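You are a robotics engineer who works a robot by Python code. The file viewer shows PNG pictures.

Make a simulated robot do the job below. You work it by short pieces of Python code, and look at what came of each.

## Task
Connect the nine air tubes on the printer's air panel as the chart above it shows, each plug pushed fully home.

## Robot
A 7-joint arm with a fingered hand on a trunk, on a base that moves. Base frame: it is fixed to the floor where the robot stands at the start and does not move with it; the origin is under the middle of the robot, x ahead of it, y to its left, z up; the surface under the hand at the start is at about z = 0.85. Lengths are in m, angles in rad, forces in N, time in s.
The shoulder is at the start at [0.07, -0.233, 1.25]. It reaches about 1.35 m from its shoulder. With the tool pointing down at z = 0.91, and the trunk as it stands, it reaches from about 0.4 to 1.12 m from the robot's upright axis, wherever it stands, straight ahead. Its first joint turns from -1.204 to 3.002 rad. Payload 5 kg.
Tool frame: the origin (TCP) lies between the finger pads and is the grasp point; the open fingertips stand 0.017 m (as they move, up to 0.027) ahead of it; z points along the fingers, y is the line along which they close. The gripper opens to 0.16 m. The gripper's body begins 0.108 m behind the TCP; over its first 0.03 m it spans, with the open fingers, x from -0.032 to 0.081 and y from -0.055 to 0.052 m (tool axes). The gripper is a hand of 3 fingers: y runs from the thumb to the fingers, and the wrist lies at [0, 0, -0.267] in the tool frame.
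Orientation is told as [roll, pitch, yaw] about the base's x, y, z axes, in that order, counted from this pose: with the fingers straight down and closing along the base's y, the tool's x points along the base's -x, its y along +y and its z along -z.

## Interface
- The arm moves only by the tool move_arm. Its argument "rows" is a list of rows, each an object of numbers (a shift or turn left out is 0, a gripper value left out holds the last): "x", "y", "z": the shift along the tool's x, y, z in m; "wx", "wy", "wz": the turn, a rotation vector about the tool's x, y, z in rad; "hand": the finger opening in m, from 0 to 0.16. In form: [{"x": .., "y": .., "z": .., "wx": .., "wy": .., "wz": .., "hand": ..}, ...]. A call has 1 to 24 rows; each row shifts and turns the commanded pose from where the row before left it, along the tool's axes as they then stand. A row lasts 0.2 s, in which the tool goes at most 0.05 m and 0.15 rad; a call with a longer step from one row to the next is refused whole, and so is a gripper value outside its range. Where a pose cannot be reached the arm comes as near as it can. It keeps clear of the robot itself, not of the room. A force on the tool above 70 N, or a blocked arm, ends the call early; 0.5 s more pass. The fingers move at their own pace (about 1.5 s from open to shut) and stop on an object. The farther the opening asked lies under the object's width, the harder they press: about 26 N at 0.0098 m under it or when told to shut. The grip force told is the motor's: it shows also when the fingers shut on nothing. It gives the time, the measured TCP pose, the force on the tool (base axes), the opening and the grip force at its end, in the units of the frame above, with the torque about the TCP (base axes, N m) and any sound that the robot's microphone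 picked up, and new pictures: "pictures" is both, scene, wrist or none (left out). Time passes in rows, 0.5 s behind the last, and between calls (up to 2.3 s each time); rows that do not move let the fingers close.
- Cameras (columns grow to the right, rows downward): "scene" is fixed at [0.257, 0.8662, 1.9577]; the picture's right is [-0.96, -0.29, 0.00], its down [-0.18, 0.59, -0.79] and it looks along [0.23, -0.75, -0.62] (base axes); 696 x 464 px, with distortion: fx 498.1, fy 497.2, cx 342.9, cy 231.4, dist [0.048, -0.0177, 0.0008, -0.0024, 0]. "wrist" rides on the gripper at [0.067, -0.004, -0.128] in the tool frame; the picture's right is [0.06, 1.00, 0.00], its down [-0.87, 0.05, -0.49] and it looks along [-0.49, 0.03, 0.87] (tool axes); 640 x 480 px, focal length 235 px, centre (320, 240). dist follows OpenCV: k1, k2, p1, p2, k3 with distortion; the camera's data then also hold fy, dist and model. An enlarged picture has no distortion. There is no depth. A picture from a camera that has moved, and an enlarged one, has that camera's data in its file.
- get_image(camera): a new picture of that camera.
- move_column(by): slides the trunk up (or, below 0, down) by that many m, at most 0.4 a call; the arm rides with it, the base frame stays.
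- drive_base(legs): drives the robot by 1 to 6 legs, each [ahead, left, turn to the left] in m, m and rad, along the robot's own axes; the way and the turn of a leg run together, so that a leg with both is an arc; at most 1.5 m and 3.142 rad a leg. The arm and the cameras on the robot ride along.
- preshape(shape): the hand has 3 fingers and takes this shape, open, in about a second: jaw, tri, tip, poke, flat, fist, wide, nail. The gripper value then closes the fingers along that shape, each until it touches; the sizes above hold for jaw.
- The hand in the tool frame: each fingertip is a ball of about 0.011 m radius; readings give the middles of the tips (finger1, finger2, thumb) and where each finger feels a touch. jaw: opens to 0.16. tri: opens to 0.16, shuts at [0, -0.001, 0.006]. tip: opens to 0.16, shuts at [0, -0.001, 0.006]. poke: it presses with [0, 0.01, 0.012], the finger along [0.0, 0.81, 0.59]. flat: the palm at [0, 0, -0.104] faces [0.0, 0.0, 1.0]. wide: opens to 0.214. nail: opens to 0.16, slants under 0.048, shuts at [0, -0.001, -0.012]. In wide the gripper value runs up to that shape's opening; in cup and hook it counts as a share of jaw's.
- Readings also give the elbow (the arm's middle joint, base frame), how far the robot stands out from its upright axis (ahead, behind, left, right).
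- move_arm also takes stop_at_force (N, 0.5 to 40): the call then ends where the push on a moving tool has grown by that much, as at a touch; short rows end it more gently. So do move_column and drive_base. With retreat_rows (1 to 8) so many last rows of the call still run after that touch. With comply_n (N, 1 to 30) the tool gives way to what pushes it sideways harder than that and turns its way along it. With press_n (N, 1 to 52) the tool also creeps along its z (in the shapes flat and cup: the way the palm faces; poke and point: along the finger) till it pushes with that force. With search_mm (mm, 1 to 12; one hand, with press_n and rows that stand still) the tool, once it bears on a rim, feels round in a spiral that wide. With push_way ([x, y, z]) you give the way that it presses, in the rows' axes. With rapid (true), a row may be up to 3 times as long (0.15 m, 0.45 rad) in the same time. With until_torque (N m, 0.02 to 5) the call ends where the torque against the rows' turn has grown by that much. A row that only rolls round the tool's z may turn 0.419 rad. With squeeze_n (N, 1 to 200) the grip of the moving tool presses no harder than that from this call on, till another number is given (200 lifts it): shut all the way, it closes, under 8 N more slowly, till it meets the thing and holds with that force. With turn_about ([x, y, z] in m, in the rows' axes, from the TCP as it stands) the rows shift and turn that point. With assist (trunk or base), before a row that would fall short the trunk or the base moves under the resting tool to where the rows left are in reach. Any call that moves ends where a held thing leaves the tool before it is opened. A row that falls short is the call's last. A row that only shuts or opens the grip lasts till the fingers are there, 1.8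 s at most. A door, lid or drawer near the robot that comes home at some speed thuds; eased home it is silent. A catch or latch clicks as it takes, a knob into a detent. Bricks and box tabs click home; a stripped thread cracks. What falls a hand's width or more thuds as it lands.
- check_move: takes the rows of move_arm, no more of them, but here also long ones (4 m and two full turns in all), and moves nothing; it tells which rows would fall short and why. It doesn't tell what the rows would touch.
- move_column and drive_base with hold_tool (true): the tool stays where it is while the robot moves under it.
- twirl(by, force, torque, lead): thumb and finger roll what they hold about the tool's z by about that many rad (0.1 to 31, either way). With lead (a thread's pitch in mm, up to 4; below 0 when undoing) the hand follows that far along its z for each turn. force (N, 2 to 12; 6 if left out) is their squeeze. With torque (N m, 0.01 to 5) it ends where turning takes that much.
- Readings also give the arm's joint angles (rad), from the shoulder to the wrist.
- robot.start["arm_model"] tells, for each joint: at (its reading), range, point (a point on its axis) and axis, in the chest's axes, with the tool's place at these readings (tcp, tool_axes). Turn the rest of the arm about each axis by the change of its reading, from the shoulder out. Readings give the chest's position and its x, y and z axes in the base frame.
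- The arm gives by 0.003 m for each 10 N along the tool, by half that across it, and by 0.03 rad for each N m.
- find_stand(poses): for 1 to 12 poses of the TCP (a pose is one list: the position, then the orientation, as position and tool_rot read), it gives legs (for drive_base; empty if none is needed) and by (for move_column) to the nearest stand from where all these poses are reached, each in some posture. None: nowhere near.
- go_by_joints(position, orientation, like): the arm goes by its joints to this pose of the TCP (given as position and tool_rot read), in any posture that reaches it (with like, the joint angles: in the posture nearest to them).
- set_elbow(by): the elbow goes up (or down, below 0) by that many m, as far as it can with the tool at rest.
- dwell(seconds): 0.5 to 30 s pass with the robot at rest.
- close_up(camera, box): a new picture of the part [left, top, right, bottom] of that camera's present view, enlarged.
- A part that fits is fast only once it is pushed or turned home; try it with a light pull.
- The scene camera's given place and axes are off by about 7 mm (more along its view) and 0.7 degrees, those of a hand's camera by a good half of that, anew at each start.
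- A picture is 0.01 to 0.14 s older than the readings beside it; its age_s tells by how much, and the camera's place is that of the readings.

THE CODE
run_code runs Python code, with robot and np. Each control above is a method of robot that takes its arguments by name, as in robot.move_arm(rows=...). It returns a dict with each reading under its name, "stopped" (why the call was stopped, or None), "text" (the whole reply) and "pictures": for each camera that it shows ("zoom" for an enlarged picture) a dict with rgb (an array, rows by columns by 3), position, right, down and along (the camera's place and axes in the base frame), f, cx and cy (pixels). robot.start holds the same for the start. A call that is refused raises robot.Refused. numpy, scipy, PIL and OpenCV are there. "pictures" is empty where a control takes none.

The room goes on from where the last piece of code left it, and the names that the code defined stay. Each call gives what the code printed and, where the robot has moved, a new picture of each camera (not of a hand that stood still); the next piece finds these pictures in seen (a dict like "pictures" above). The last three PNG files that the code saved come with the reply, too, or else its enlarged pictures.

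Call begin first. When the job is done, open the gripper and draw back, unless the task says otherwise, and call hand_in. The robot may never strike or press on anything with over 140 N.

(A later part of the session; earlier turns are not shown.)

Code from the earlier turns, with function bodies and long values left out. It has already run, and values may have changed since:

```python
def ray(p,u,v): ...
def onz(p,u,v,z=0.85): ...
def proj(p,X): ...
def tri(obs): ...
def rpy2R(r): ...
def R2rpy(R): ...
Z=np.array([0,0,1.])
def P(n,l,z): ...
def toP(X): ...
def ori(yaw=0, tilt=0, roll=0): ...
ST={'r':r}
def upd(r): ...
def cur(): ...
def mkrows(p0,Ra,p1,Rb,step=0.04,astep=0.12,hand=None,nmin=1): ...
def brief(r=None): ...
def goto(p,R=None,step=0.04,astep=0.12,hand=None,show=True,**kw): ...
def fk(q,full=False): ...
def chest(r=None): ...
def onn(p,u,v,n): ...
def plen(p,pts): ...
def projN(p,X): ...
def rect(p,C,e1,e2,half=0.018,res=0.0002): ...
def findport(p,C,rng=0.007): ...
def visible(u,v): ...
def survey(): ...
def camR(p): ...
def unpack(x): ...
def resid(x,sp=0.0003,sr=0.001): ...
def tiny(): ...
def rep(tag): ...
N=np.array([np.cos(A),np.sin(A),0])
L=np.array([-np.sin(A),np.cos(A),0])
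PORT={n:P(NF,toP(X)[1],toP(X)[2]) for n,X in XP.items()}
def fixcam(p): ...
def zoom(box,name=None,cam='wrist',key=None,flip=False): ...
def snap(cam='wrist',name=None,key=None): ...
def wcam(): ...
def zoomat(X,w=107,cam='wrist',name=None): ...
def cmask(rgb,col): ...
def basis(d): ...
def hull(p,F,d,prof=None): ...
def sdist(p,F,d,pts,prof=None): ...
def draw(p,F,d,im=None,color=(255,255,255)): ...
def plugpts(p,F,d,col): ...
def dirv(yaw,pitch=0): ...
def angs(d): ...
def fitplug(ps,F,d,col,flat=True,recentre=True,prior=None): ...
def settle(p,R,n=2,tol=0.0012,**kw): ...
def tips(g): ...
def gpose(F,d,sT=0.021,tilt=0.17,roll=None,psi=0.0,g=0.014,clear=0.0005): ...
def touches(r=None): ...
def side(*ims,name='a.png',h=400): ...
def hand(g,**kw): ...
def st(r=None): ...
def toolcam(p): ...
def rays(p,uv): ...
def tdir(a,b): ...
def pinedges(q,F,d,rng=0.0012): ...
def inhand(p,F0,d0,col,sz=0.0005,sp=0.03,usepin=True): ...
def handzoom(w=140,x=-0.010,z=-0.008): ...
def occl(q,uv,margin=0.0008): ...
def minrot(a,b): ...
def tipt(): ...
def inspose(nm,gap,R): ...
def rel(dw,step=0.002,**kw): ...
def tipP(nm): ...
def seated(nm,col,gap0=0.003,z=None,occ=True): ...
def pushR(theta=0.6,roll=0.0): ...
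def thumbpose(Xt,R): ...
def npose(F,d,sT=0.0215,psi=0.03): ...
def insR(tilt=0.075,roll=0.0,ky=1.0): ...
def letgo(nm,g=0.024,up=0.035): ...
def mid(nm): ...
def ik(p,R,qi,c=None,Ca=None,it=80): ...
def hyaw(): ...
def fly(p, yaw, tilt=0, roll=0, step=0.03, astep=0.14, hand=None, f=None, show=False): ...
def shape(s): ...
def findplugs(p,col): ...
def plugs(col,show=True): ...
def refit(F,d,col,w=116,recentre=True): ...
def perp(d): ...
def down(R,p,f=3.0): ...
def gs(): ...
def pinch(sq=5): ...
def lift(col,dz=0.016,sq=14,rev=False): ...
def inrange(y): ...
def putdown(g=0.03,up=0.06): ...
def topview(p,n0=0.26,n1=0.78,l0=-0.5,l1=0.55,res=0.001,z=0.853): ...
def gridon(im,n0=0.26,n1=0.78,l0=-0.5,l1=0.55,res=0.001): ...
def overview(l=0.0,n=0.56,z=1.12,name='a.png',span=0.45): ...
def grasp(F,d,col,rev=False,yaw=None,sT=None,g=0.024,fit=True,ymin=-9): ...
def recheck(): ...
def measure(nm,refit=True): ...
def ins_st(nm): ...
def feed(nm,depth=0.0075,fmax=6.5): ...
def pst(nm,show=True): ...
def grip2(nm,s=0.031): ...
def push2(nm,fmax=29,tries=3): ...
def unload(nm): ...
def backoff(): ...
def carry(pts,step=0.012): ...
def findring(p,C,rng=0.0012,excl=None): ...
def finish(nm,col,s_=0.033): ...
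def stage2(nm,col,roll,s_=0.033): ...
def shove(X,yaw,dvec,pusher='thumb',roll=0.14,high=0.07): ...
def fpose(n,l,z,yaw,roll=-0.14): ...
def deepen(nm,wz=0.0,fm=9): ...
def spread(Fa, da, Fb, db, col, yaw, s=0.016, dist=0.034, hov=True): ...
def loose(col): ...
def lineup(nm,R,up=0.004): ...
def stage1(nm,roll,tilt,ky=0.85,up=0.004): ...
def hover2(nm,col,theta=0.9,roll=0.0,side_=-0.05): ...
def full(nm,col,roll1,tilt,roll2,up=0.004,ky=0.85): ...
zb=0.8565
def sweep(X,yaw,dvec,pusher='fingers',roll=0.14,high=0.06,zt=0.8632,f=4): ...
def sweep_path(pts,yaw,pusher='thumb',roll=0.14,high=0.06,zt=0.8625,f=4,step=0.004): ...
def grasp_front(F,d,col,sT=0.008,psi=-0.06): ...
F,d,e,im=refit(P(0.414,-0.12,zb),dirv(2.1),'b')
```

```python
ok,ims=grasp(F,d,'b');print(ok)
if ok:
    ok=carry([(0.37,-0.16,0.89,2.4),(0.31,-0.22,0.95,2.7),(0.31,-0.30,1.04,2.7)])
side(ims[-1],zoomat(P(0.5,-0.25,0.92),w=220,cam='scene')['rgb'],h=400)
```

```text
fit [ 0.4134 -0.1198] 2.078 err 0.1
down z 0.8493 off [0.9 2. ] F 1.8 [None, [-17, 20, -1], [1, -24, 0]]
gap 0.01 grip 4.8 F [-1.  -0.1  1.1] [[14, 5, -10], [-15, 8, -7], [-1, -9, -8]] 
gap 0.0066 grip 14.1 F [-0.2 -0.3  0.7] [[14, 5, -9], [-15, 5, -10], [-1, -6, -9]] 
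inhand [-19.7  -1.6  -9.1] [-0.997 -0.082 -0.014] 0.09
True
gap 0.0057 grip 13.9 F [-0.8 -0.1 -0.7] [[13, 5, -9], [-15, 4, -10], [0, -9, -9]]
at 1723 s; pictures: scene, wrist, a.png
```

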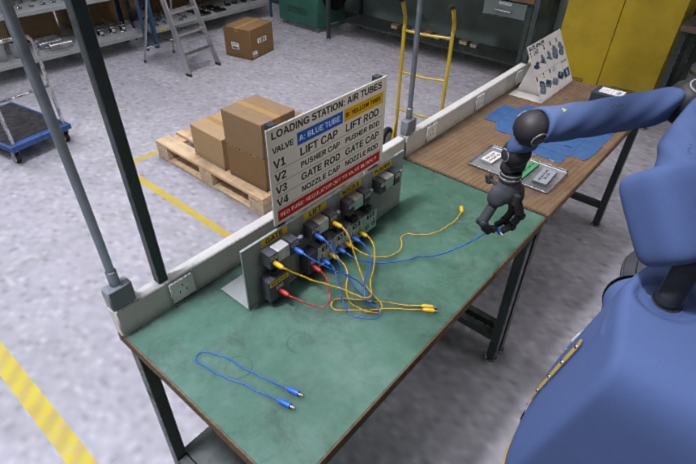

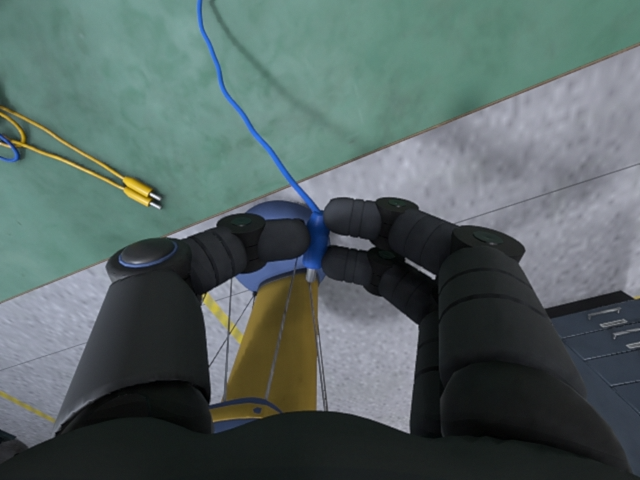

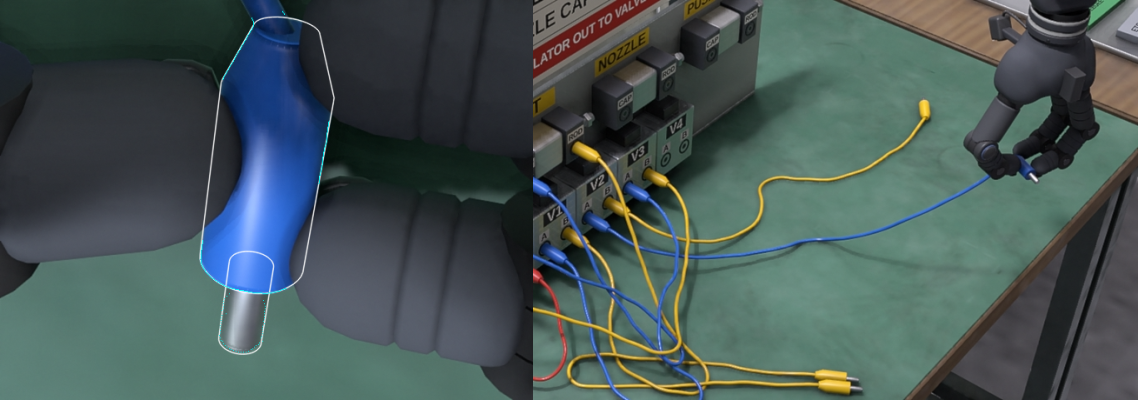

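```python
ok=carry([(0.40,-0.28,1.09,2.6),(0.46,-0.27,1.12,2.0),(0.46,-0.28,1.12,0.5),(0.45,-0.30,1.11,-1.1)])
im1=handzoom(w=300,x=0.01)
if ok: ok=carry([(0.43,-0.40,1.0,-1.25),(0.44,-0.47,0.92,-1.25),(0.465,-0.505,0.864,-1.15)])
side(im1,handzoom(w=300,x=0.01),zoomat(P(0.5,-0.3,0.88),w=220,cam='scene')['rgb'],h=360)
```

```text
gap 0.0051 grip 9.5 F [-1.2 -0.6 -0.4] [[12, 5, -6], [-15, 5, -10], [-1, -6, -9]] 
gap 0.0044 grip 9.8 F [ 0.8  0.8 -0.5] [[11, 5, -6], [-13, 4, -6], [-1, -8, -8]]
at 1754 s; pictures: scene, wrist, a.png
```

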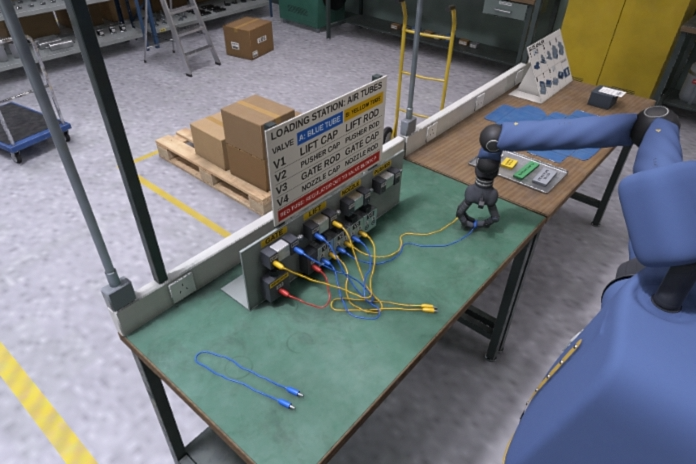

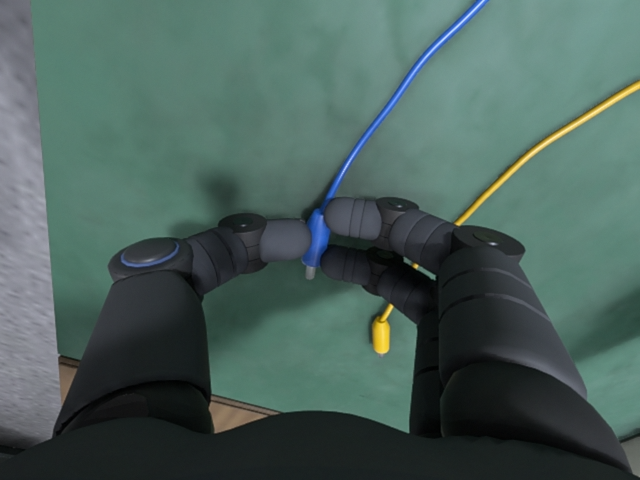

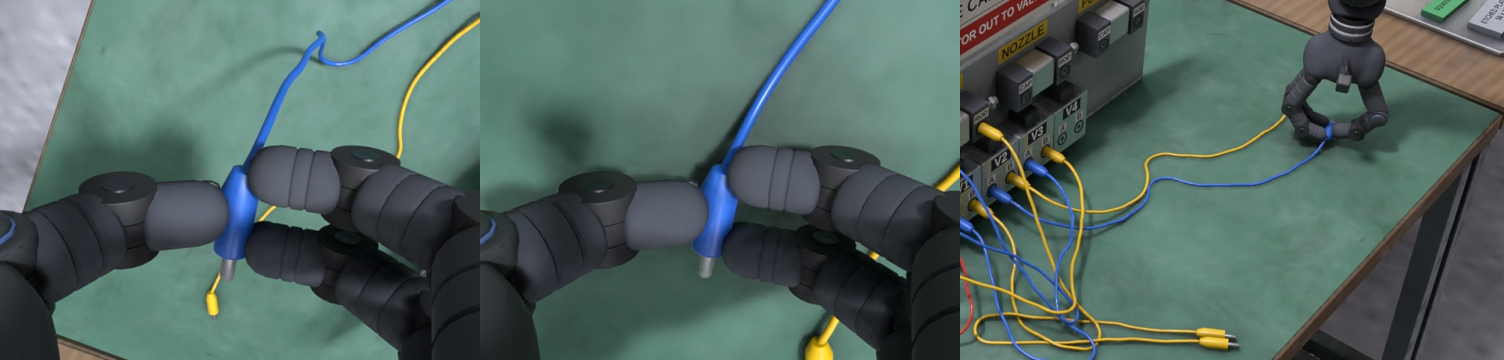

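```python
carry([(0.445,-0.50,0.862,-1.15)])
putdown()
shape('jaw')
fly(P(0.44,-0.4,1.02),-0.3,hand=0.16)
fly(P(0.42,0.0,1.10),0.0)
fly(P(0.47,0.40,0.97),0.35)
Fa,da,e,im=refit(P(0.458,0.409,zb),dirv(-2.88),'b');Fb,db,e,im2=refit(P(0.449,0.447,zb),dirv(-2.88),'b')
side(im,im2,h=300)
```

```text
gap 0.0044 grip 9.8 F [-0.5  0.3  0.5] [[10, 5, -5], [-13, 5, -6], [-1, -7, -8]] 
put z 0.8513
fit [0.4574 0.409 ] -2.884 err 0.14
fit [0.4483 0.447 ] -2.898 err 0.17
at 1770 s; pictures: scene, wrist, a.png
```

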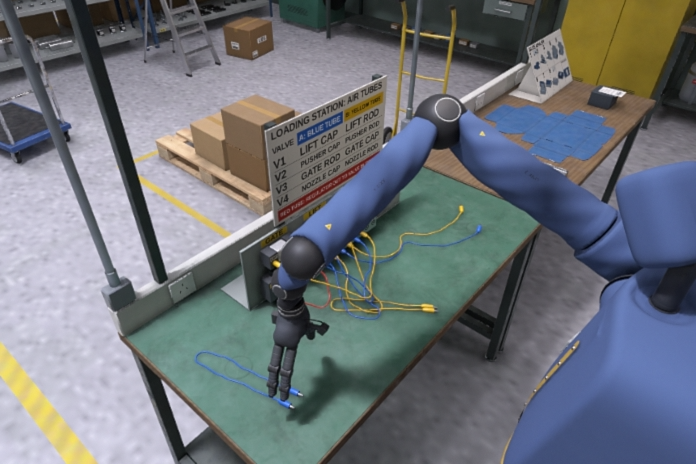

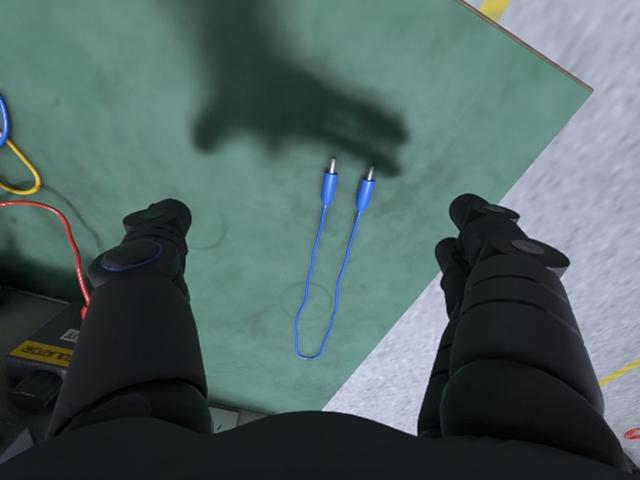

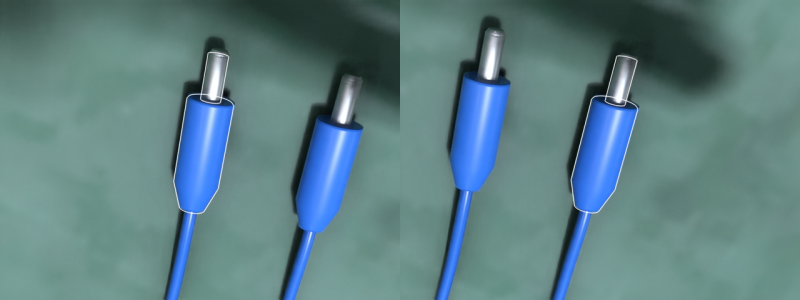

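```python
res=spread(Fa,da,Fb,db,'b',0.27)
print(res and (toP(res[0]),angs(res[1])))
if res:
    F,d=res
    ok,ims=grasp(F,d,'b',rev=True);print(ok);side(*ims,h=320)
```

```text
fit [0.4563 0.4097] -2.891 err 0.07
fit [0.4474 0.4476] -2.903 err 0.11
spacing 0.0388
tip z 0.8609
fit [0.4658 0.3783] -2.739 err 0.07
(array([0.4658, 0.3783, 0.8565]), (np.float64(-2.7391690921403615), np.float64(0.0)))
fit [0.4656 0.3778] -2.739 err 0.06
down z 0.8478 off [0.2 0.1] F 2.8 [[16, 18, -1], None, None]
gap 0.0092 grip 5.1 F [-0.1  0.6  1.6] [[15, 9, -6], [-13, 8, -8], [-1, -8, -10]] 
gap 0.0071 grip 14.3 F [-0.   0.5 -0.3] [[15, 6, -10], [-12, 6, -10], [1, -7, -11]] 
True
at 1800 s; pictures: scene, wrist, a.png
```

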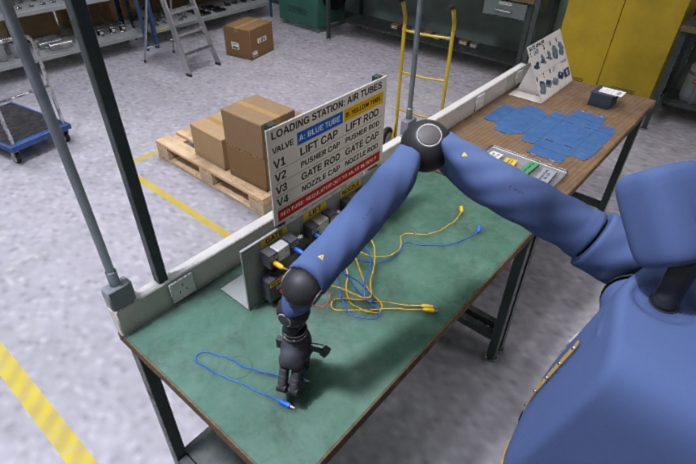

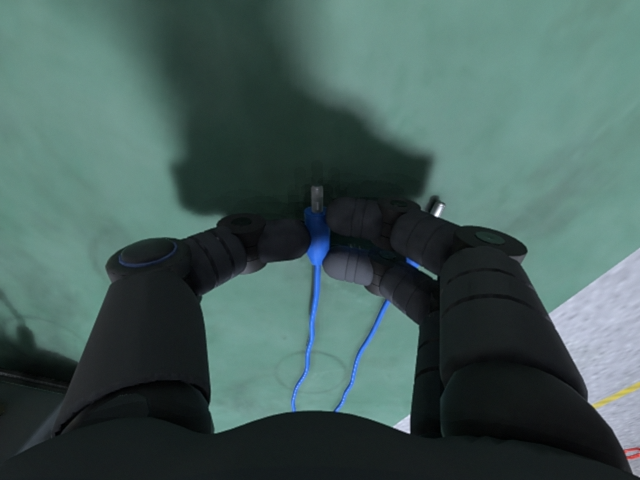

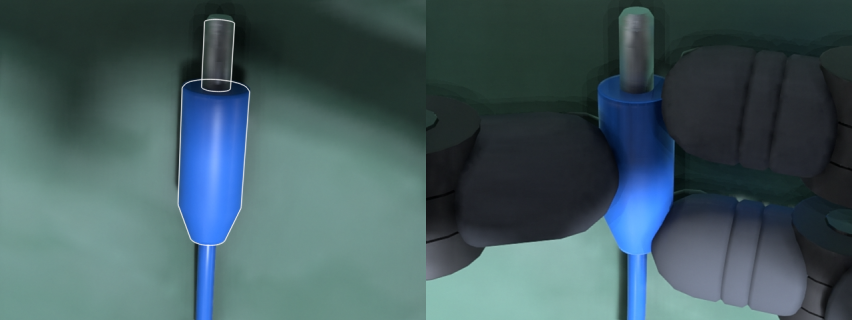

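```python
pi=np.pi
ok=carry([(0.44,0.30,0.885,pi-2.25),(0.41,0.16,0.915,pi-1.7),(0.40,0.02,0.925,pi-1.5),(0.415,-0.09,0.90,pi-1.25),(0.452,-0.16,0.865,pi-1.05)])
side(zoomat(P(0.45,0.1,0.87),w=300,cam='scene')['rgb'],h=460)
```

```text
gap 0.006 grip 14.5 F [ 0.1  0.6 -0.3] [[15, 6, -10], [-12, 5, -10], [1, -7, -11]]
at 1826 s; pictures: scene, wrist, a.png
```

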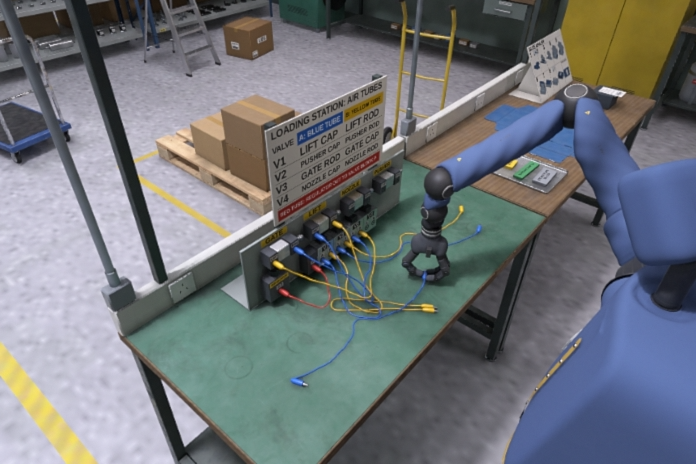

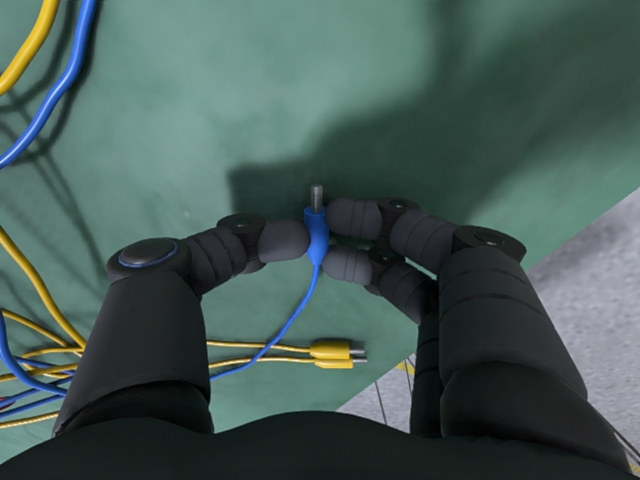

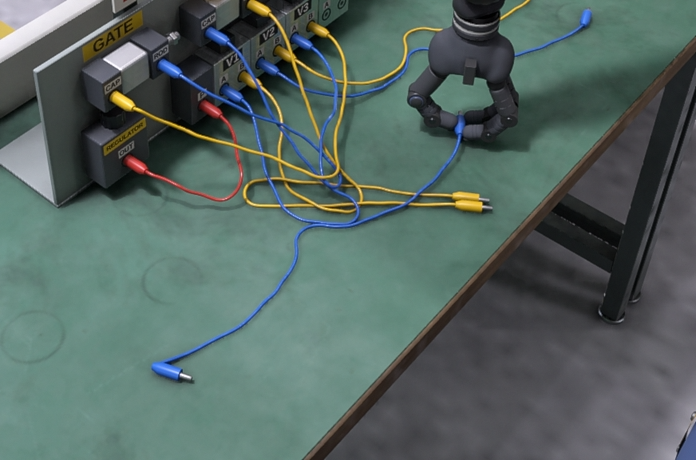

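```python
tp,tR=cur();dgs=tR[:,0].copy();dgs[2]=0;dgs/=np.linalg.norm(dgs);Fg=tp+0.016*dgs;Fg[2]=zb
putdown()
fly(P(0.44,-0.17,0.95),-1.0,hand=0.044)
F,d,e,im=refit(Fg,dgs,'b')
ok,ims=grasp(F,d,'b');print(ok);side(im,*ims,h=320)
```

```text
put z 0.8489
fit [ 0.4601 -0.171 ] -1.185 err 0.14
fit [ 0.4607 -0.171 ] -1.188 err 0.17
down z 0.8477 off [-1.3  1.1] F 4.3 [[17, 19, -2], None, [0, -23, -1]]
gap 0.0088 grip 5.5 F [-0.1 -0.3  1.9] [[14, 7, -8], [-15, 7, -8], [0, -7, -10]] 
gap 0.0058 grip 13.7 F [ 0.1 -0.3 -0.1] [[13, 4, -10], [-14, 5, -10], [0, -7, -10]] 
inhand [-21.   -1.7  -8.5] [-0.995 -0.099 -0.016] 0.09
True
at 1850 s; pictures: scene, wrist, a.png
```

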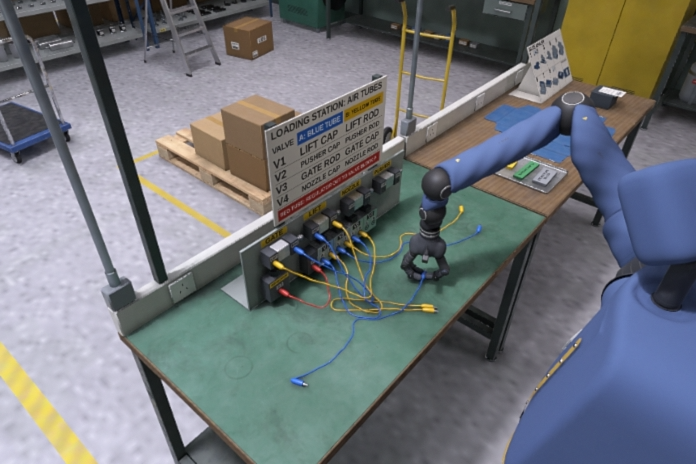

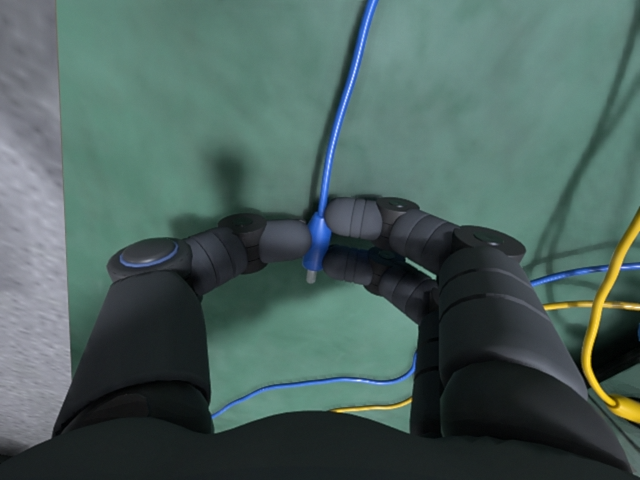

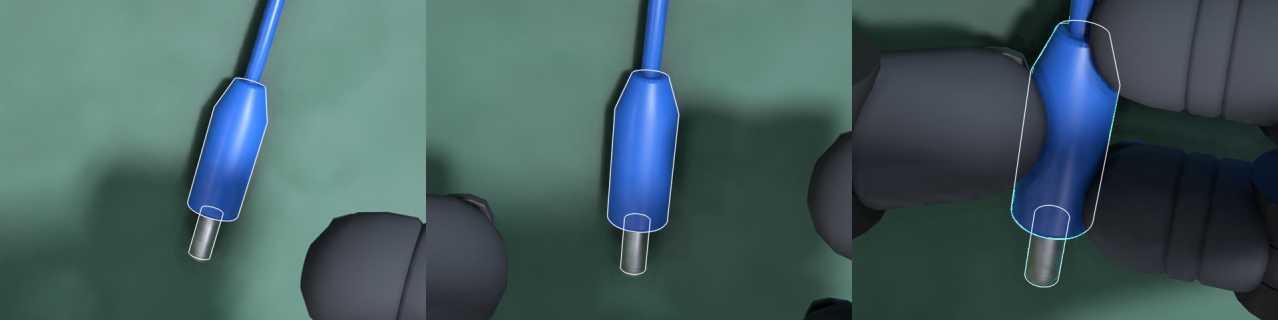

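```python
ok=carry([(0.46,-0.24,0.91,-1.1),(0.54,-0.26,0.935,-0.5,0.03,0.15),(0.64,-0.206,0.935,0,0.06,0.35)])
print(ok)
if ok: print(full('V4A','b',0.5,0.07,0.35,up=0.02,ky=0.95))
```

```text
gap 0.0057 grip 13.2 F [ 0.   0.  -0.7] [[13, 4, -8], [-14, 5, -10], [-1, -8, -10]] 
True
inhand [-21.8  -1.8  -7.8] [-0.995 -0.093 -0.02 ] 0.1
score 13.0 img [10.   1.  -0.5] abs [10.   0.7 -0.7] dir [ 0.996 -0.045  0.078] tip shift [-0.1  0.1  0.2]
score 14.9 img [8.7 1.9 0.8] abs [8.7 2.7 0.4] dir [ 0.996 -0.044  0.08 ] tip shift [-0.   0.1  0.2]
score 12.7 img [ 8.9 -0.2 -1. ] abs [ 8.9 -0.  -1.2] dir [ 0.996 -0.049  0.079] tip shift [ 0.  -0.1  0.1]
score 14.5 img [ 9.  -0.8 -0.1] abs [ 9.  -1.2 -0.5] dir [ 0.996 -0.047  0.079] tip shift [-0.   0.1  0.2]
tip-port [-3.5 -0.4  1.3] F [ 0.  -0.5 -0.9] T [ 0.01  0.02 -0.02] grip 13.4  
tip-port [ 1.1 -0.4  1. ] F [0.3 0.3 0.2] T [-0.01  0.01  0.  ] grip 14.0  
tip-port [2.3 1.2 0.3] F [-1.4  0.2  0.7] T [-0.   -0.07  0.  ] grip 14.3  
tip-port [ 4.3 -0.2  0.1] F [-3.3 -0.5  0. ] T [ 0.   -0.05  0.  ] grip 14.0  stopped in row 3: the force on the tool 
tip-port [ 4.7 -0.4  0.2] F [-5.3  0.3  1.5] T [-0.01 -0.07 -0.02] grip 14.0  
tip-port [ 3.7  1.2 -0.3] F [-6.7 -1.6  1.6] T [-0.   -0.09 -0.07] grip 14.2  
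not deep enough
False
at 1878 s; pictures: scene, wrist, a.png
```

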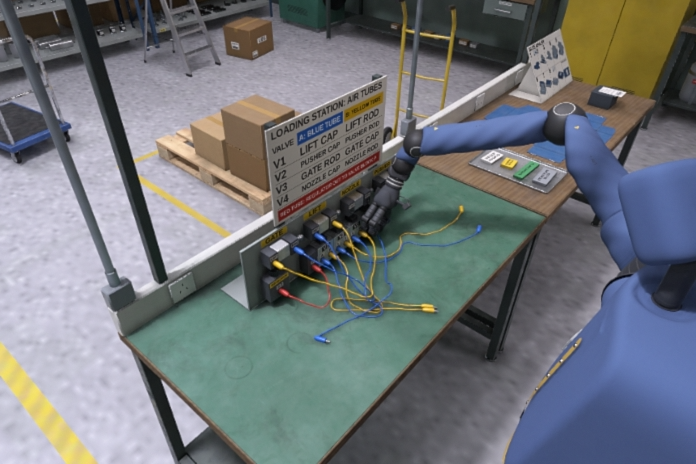

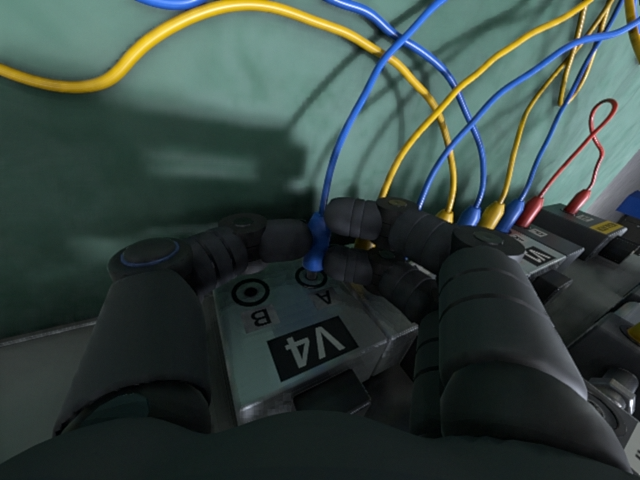

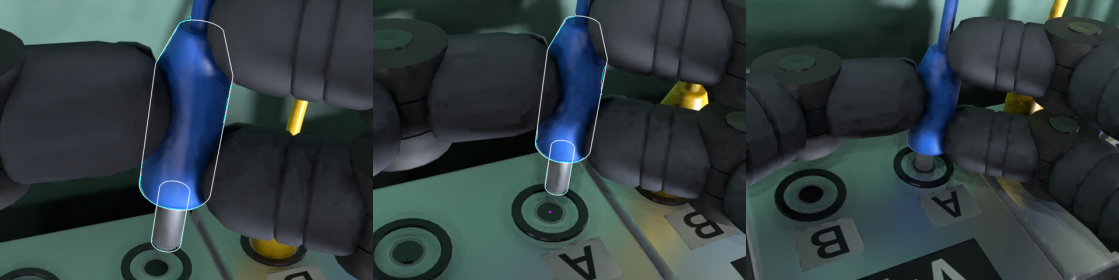

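```python
print(touches())
rel(-0.0008*L);ins_st('V4A')
deepen('V4A',wz=-0.03,fm=10)
side(handzoom(w=140,x=-0.022),zoomat(PORT['V4A']-0.02*N,w=70,cam='scene')['rgb'],h=420)
```

```text
{'touch': [[0.0128, 0.0053, -0.0093], [-0.0141, 0.0053, -0.0113], [-0.0005, -0.0064, -0.0116]]}
tip-port [ 5.   0.3 -1.1] F [-7.2  1.3  2.2] T [-0.05 -0.12  0.  ] grip 13.7  
tip-port [ 6.5 -0.1 -0.2] F [-6.3  0.9  1.6] T [-0.04 -0.07  0.02] grip 14.0  
tip-port [ 6.9 -0.  -0.3] F [-8.9  1.1  2.1] T [-0.05 -0.08 -0.02] grip 14.0  
tip-port [ 7.2 -1.4  0.6] F [-7.2  0.9  2. ] T [-0.03 -0.07  0.02] grip 14.1  
tip-port [ 7.6 -1.5  0.5] F [-10.3   1.7   2.4] T [-0.03 -0.07 -0.02] grip 13.6
at 1882 s; pictures: scene, wrist, a.png
```

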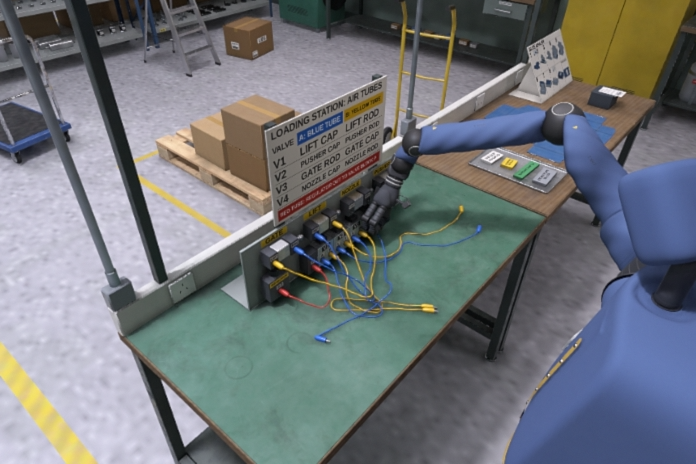

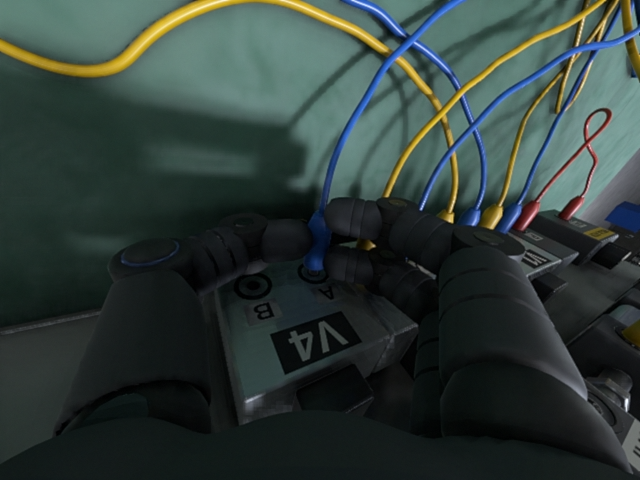

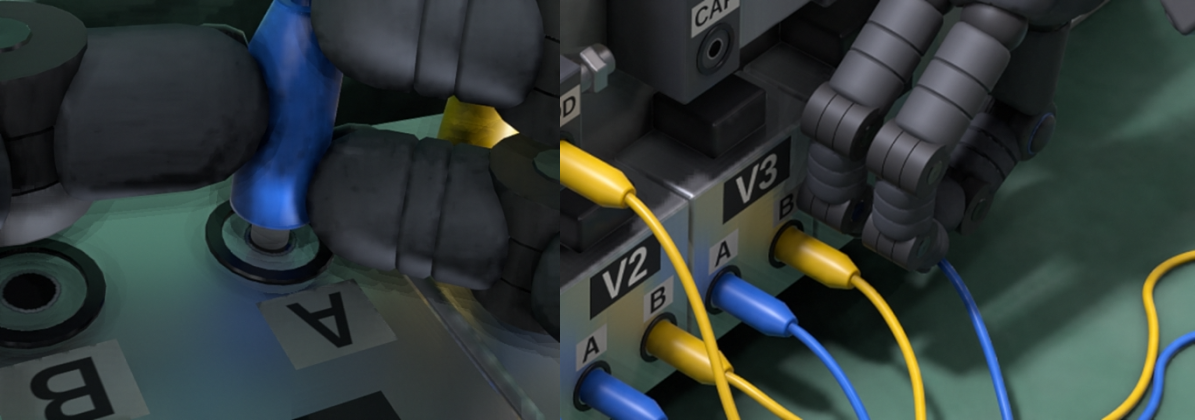

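```python
s,ims=stage2('V4A','b',0.35);side(*ims,h=280,name='b.png');print('snap',s)
if s:
    overview(0.05,n=0.50,z=1.15,name='a.png');loose('b');loose('y')
```

```text
tip-port [7.8 0.6 1.6] F [ 0.3 -0.2  0. ] T [ 0.03  0.   -0.01] grip 0.0  
V4A gap mm 5.42 yaw,pitch [-0.035  0.081] ring off [0.  0.  0.6] ring score 8.7 n 382
gap 0.0015 grip 5.2 F [0.2 0.2 0.1] [None, [-14, 4, 8], [-8, -6, 6]] 
mid [-35.2   3.1  -1.7] F [0.2 0.2 0.1] grip 5.2  
mid [-35.2   3.5  -1.1] F [-0.3  1.3  0.6] grip 25.7  
mid [-31.8   0.   -0.1] F [-9.5  4.9 -0.6] grip 25.8 snap 
snap after 5 steps, before: mid [-34.5   1.5   1.2] F [-9.3  5.2 -0.4] grip 26.0  
snap True
b [0.4877 0.0335] -2.72 246
b [0.5586 0.2349] 0.39 419
b [ 0.599  -0.1597] -1.46 251
b [ 0.7161 -0.229 ] -3.13 1217
b [ 0.7186 -0.1423] 3.07 1198
y [ 0.3554 -0.0597] -2.82 943
at 1925 s; pictures: scene, wrist, b.png, a.png
```

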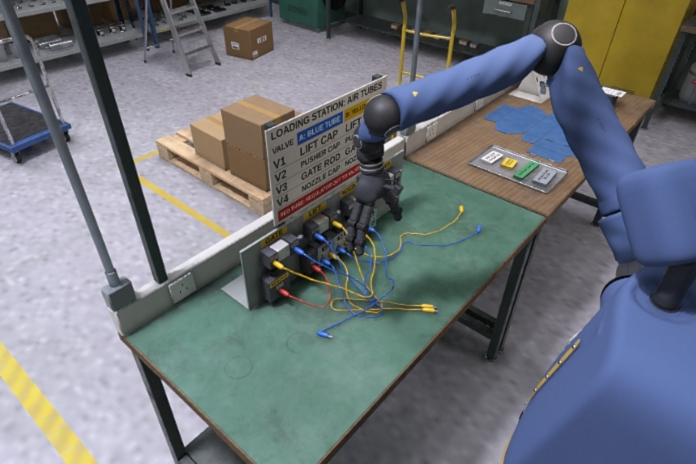

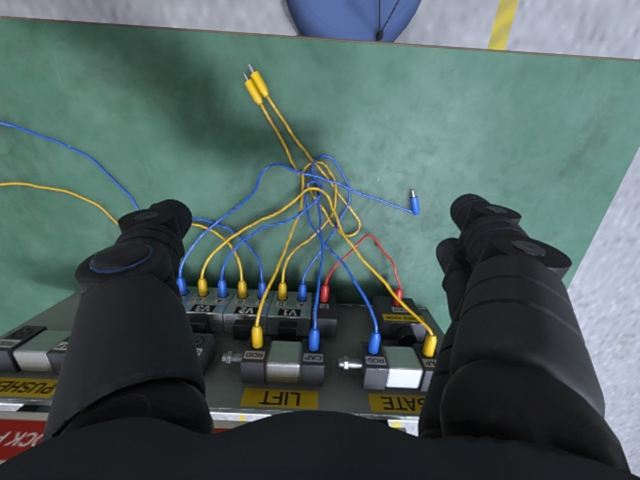

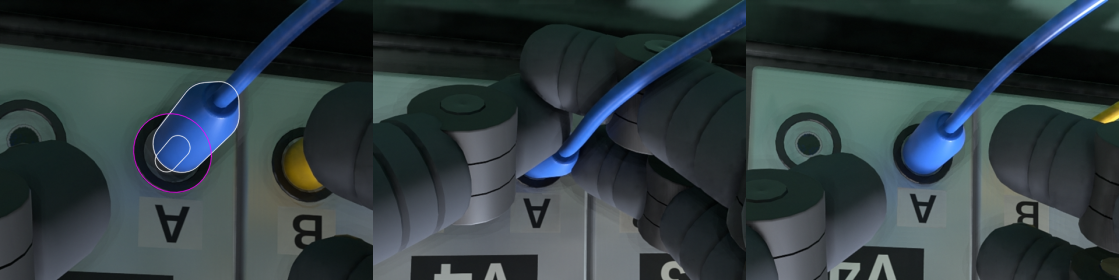

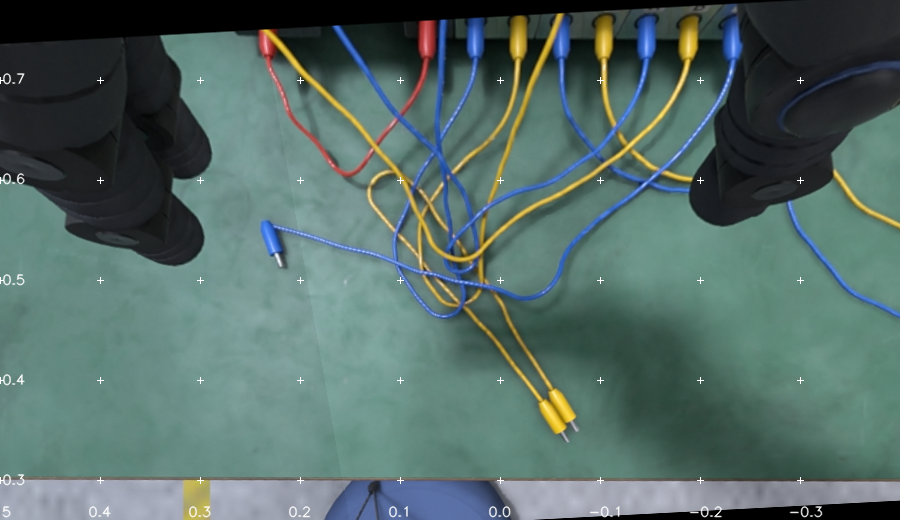

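```python
fly(P(0.50,0.23,1.05),0.05,hand=0.16)
fly(P(0.52,0.227,0.95),0.05)
F,d,e,im=refit(P(0.526,0.224,zb),dirv(-2.75),'b')
z=zoomat(F-0.02*d,w=260);side(im,z['rgb'],h=400)
# tube direction from the root, on the bench plane
m=cmask(z['rgb'],'b');vv,uu=np.nonzero(m)
ray=(uu[:,None]+0.5-z['cx'])/z['f']*np.array(z['right'])+(vv[:,None]+0.5-z['cy'])/z['f']*np.array(z['down'])+np.array(z['along'])
X=np.array(z['position'])+ray*((0.854-z['position'][2])/ray[:,2])[:,None];root=F-0.034*d
for r0 in (0.04,0.055,0.07):
    k=np.abs(np.linalg.norm((X-root)[:,:2],axis=1)-r0)<0.003
    if k.sum(): v=X[k].mean(0)-root;v[2]=0;print(r0,k.sum(),round(angs(v/np.linalg.norm(v))[0],2))
```

```text
fit [0.5264 0.2218] -2.79 err 0.09
0.04 159 -1.89
0.055 163 -1.89
0.07 166 -1.89
at 1928 s; pictures: scene, wrist, a.png
```

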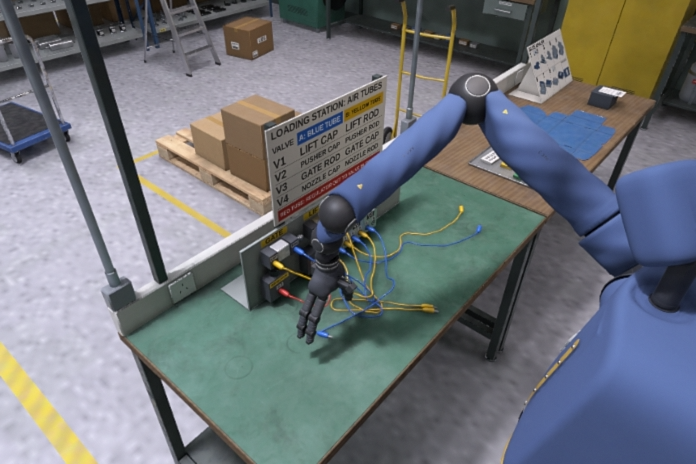

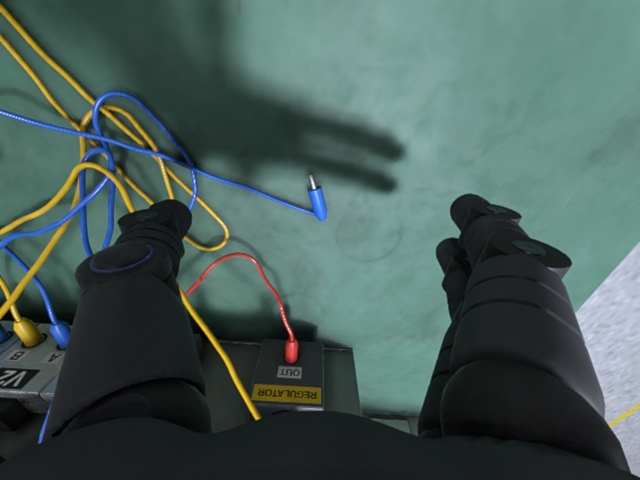

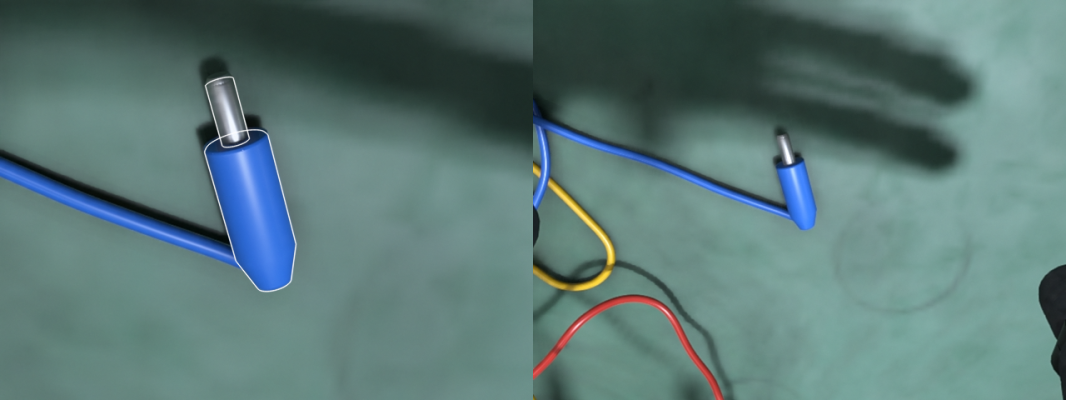

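```python
shape('nail')
yaw=-0.06;R=ori(yaw);p=F-0.009*d+0.0045*R[:,1];p[2]=0.8485
fly(p+0.06*Z,yaw,hand=0.044)
F,d,e,im=refit(F,d,'b',recentre=False);p=F-0.009*d+0.0045*R[:,1];p[2]=0.8485
hand(0.030)
ok=down(R,p);im1=handzoom(w=200,x=0)['rgb'] if isinstance(handzoom(w=200,x=0),dict) else handzoom(w=200,x=0)
ims=[im1]
if ok:
    pinch(5);ims.append(lift('b',rev=True))
side(*ims,h=380)
```

```text
fit [0.5262 0.2229] -2.796 err 0.06
down z 0.8494 off [1.9 1. ] F 3.0 [[15, 19, -1], [-14, 19, -1], None]
gap 0.0093 grip 4.9 F [-0.5  0.7  1.8] [[14, 6, -9], [-13, 7, -8], [0, -12, -8]] 
gap 0.0067 grip 13.6 F [0.8 0.  0.3] [[14, 4, -10], [-12, 6, -10], [1, -10, -10]]
at 1941 s; pictures: scene, wrist, a.png
```

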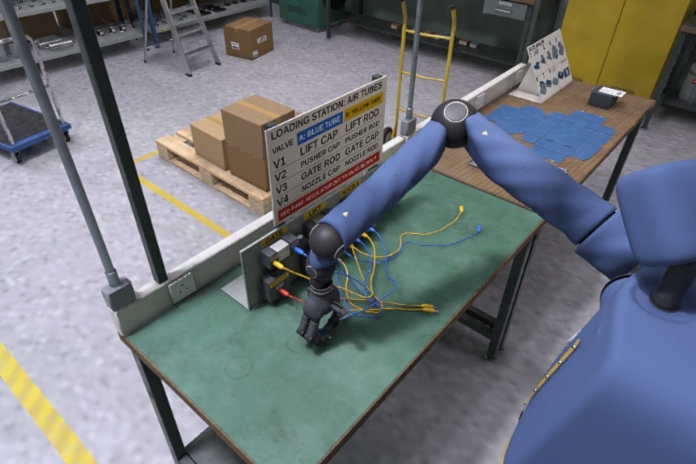

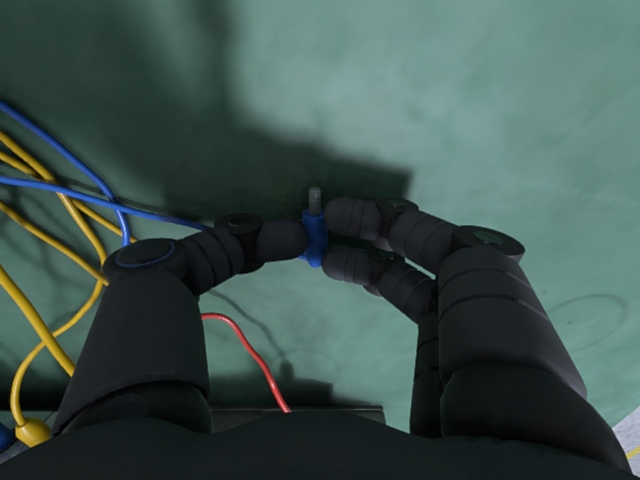

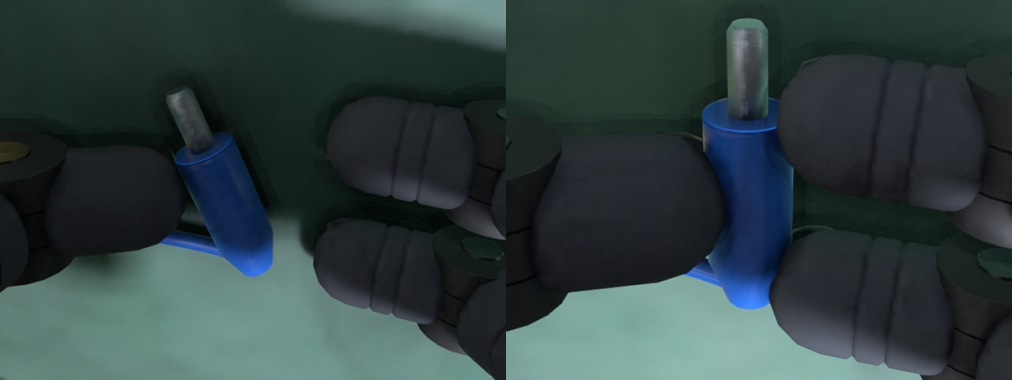

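```python
ok=carry([(0.45,0.18,0.89,-0.5),(0.38,0.09,0.97,-0.7),(0.35,-0.08,1.08,-0.3),(0.40,-0.19,1.13,0.5),(0.40,-0.21,1.13,1.6)])
im1=zoomat(P(0.5,-0.1,0.95),w=260,cam='scene')['rgb']
if ok: ok=carry([(0.33,-0.31,1.04,1.7),(0.33,-0.44,0.94,1.8),(0.355,-0.52,0.865,1.85)])
side(im1,zoomat(P(0.5,-0.25,0.88),w=260,cam='scene')['rgb'],h=420)
```

```text
gap 0.0063 grip 13.5 F [-0.5 -0.2  0. ] [[15, 3, -10], [-14, 5, -10], [1, -9, -10]] 
gap 0.0063 grip 14.1 F [0.1 0.4 0.6] [[15, 3, -10], [-14, 5, -10], [1, -9, -10]]
at 1982 s; pictures: scene, wrist, a.png
```

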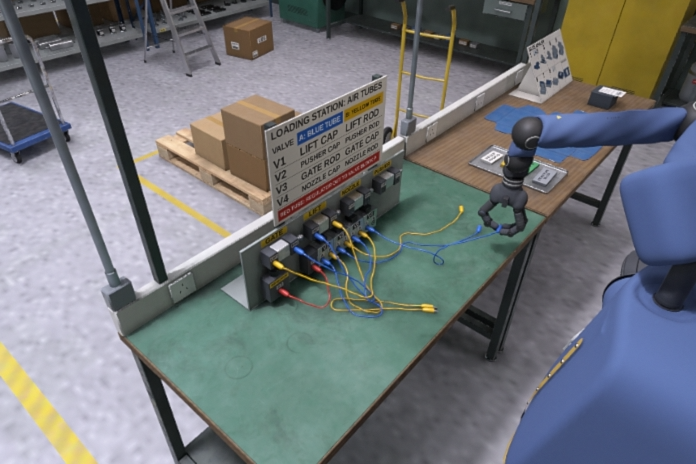

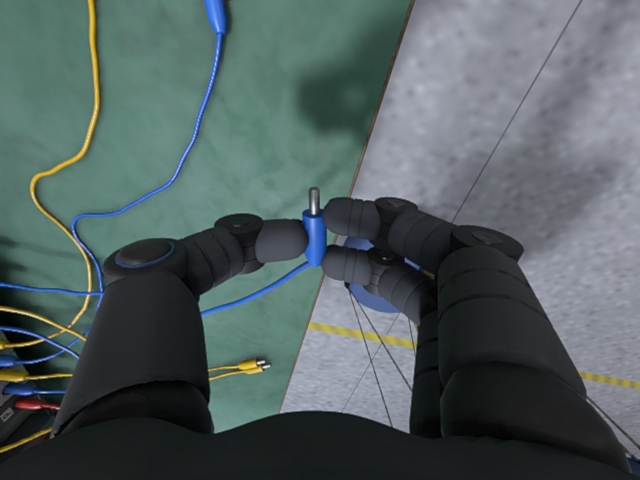

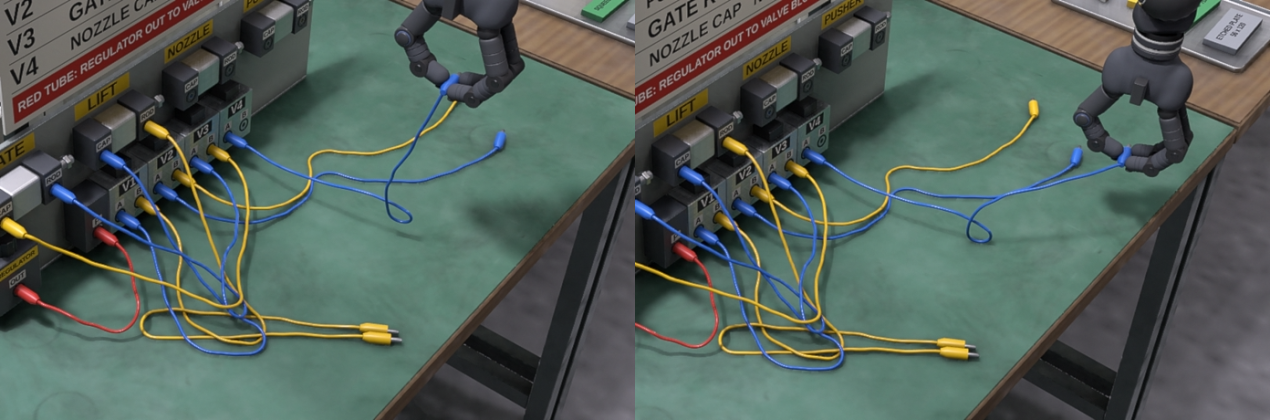

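```python
print(ok,toP(cur()[0]),hyaw());print(ST['r']['text'])
side(zoomat(P(0.43,-0.24,0.88),w=90,cam='scene')['rgb'],h=460)
```

```text
True [ 0.3355 -0.396   0.9735] 1.7615250001041627
clock: 1981.8
position: [0.1486, -0.4973, 0.9735]
tool_rot: [-0.005, 0.005, 1.349]
force: [0.2, 0.3, 0.6]
wrist_torque: [0.0, 0.0, 0.04]
finger_gap: 0.0063
grip_force: 14.1
shape: nail
fingertips: [[0.0153, 0.0107, -0.0124], [-0.015, 0.0121, -0.0127], [0.0004, -0.0174, -0.0127]]
touch: [[0.0153, 0.003, -0.0101], [-0.0136, 0.0048, -0.01], [0.0006, -0.0088, -0.0102]]
joint angles: [2.604, 1.309, -2.56, 2.203, -1.459, 0.183, -0.991]
elbow: [-0.2686, -0.5785, 1.3765]
out of reach, approached as far as the arm can: row 2 (row 2: joint 3, 5 at its end (1 is at the shoulder); short by 0.013 m and 0.0 rad)
joints allow a turn about the tool's z of: [4.014, -1.92]
trunk travel left (down, up): [-0.64, 0.3]
robot x, y, heading: [-0.1167, 0.201, -0.425]
stands out: [0.617, 0.28, 0.28, 0.874]
chest position: [-0.1169, 0.1941, 1.2502]
chest axes: [[0.9108, -0.4129, -0.0026], [0.4129, 0.9108, 0.0058], [0.0, -0.0063, 1.0]]
at 1982 s; pictures: a.png
```

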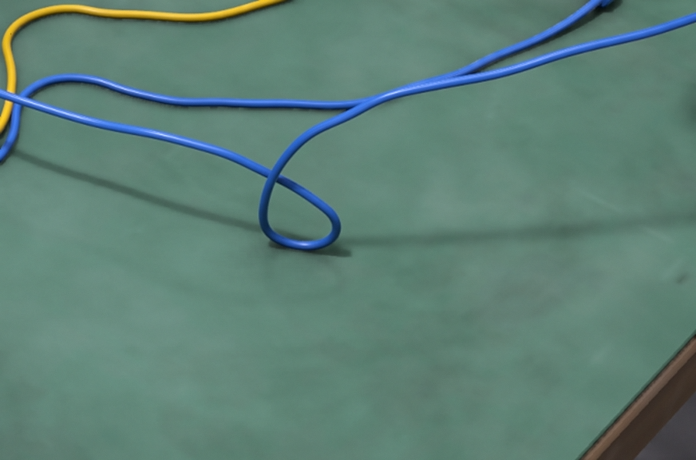

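```python
r=upd(robot.set_elbow(by=0.12));print(r['joint angles'] if 'joint angles' in r else '',r['elbow'],r['stopped'],toP(cur()[0]));gs()
p0,Ra=cur();rows=mkrows(p0,Ra,P(0.36,-0.50,0.865),ori(1.85),0.02,0.1,None)
print(robot.check_move(rows=rows)['text'])
```

```text
[2.604, 1.309, -2.56, 2.204, -1.459, 0.183, -0.991] [-0.2686, -0.5785, 1.3765] None [ 0.3355 -0.3961  0.9736]
gap 0.0063 grip 14.1 F [-0.3 -0.3 -0.8] [[15, 3, -11], [-13, 5, -10], [1, -9, -10]] 
every row is in reach
fingertips at the last pose, as now bent (base frame): [[0.117, -0.615, 0.876], [0.12, -0.585, 0.876], [0.147, -0.603, 0.877]]
at 1982 s; pictures: scene, wrist
```

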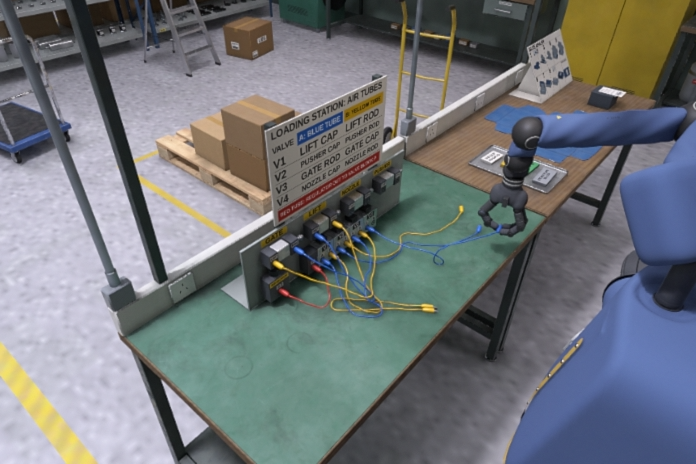

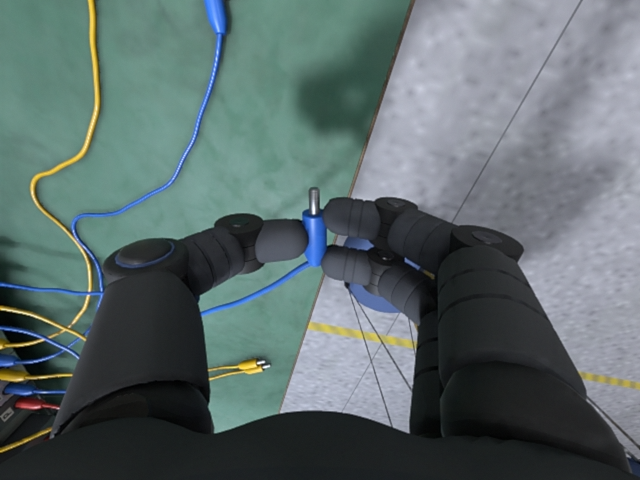

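```python
ok=carry([(0.362,-0.49,0.866,1.85)]);print(ok,toP(cur()[0]))
if np.linalg.norm(cur()[0]-P(0.362,-0.49,0.866))<0.006:
    putdown()
    overview(-0.25,n=0.52,z=1.15,name='a.png');print(toP(cur()[0]));loose('b');loose('y')
```

```text
gap 0.0062 grip 14.0 F [ 0.5  0.6 -0.7] [[15, 3, -10], [-12, 6, -10], [1, -9, -10]] 
True [ 0.3631 -0.4877  0.8635]
put z 0.8493
[ 0.518  -0.2488  1.1486]
b [ 0.3761 -0.4963] -1.29 556
b [ 0.4531 -0.5194] -1.27 580
y [ 0.3592 -0.0594] -2.83 846
y [ 0.5677 -0.5841] -1.0 465
at 1999 s; pictures: scene, wrist, a.png
```

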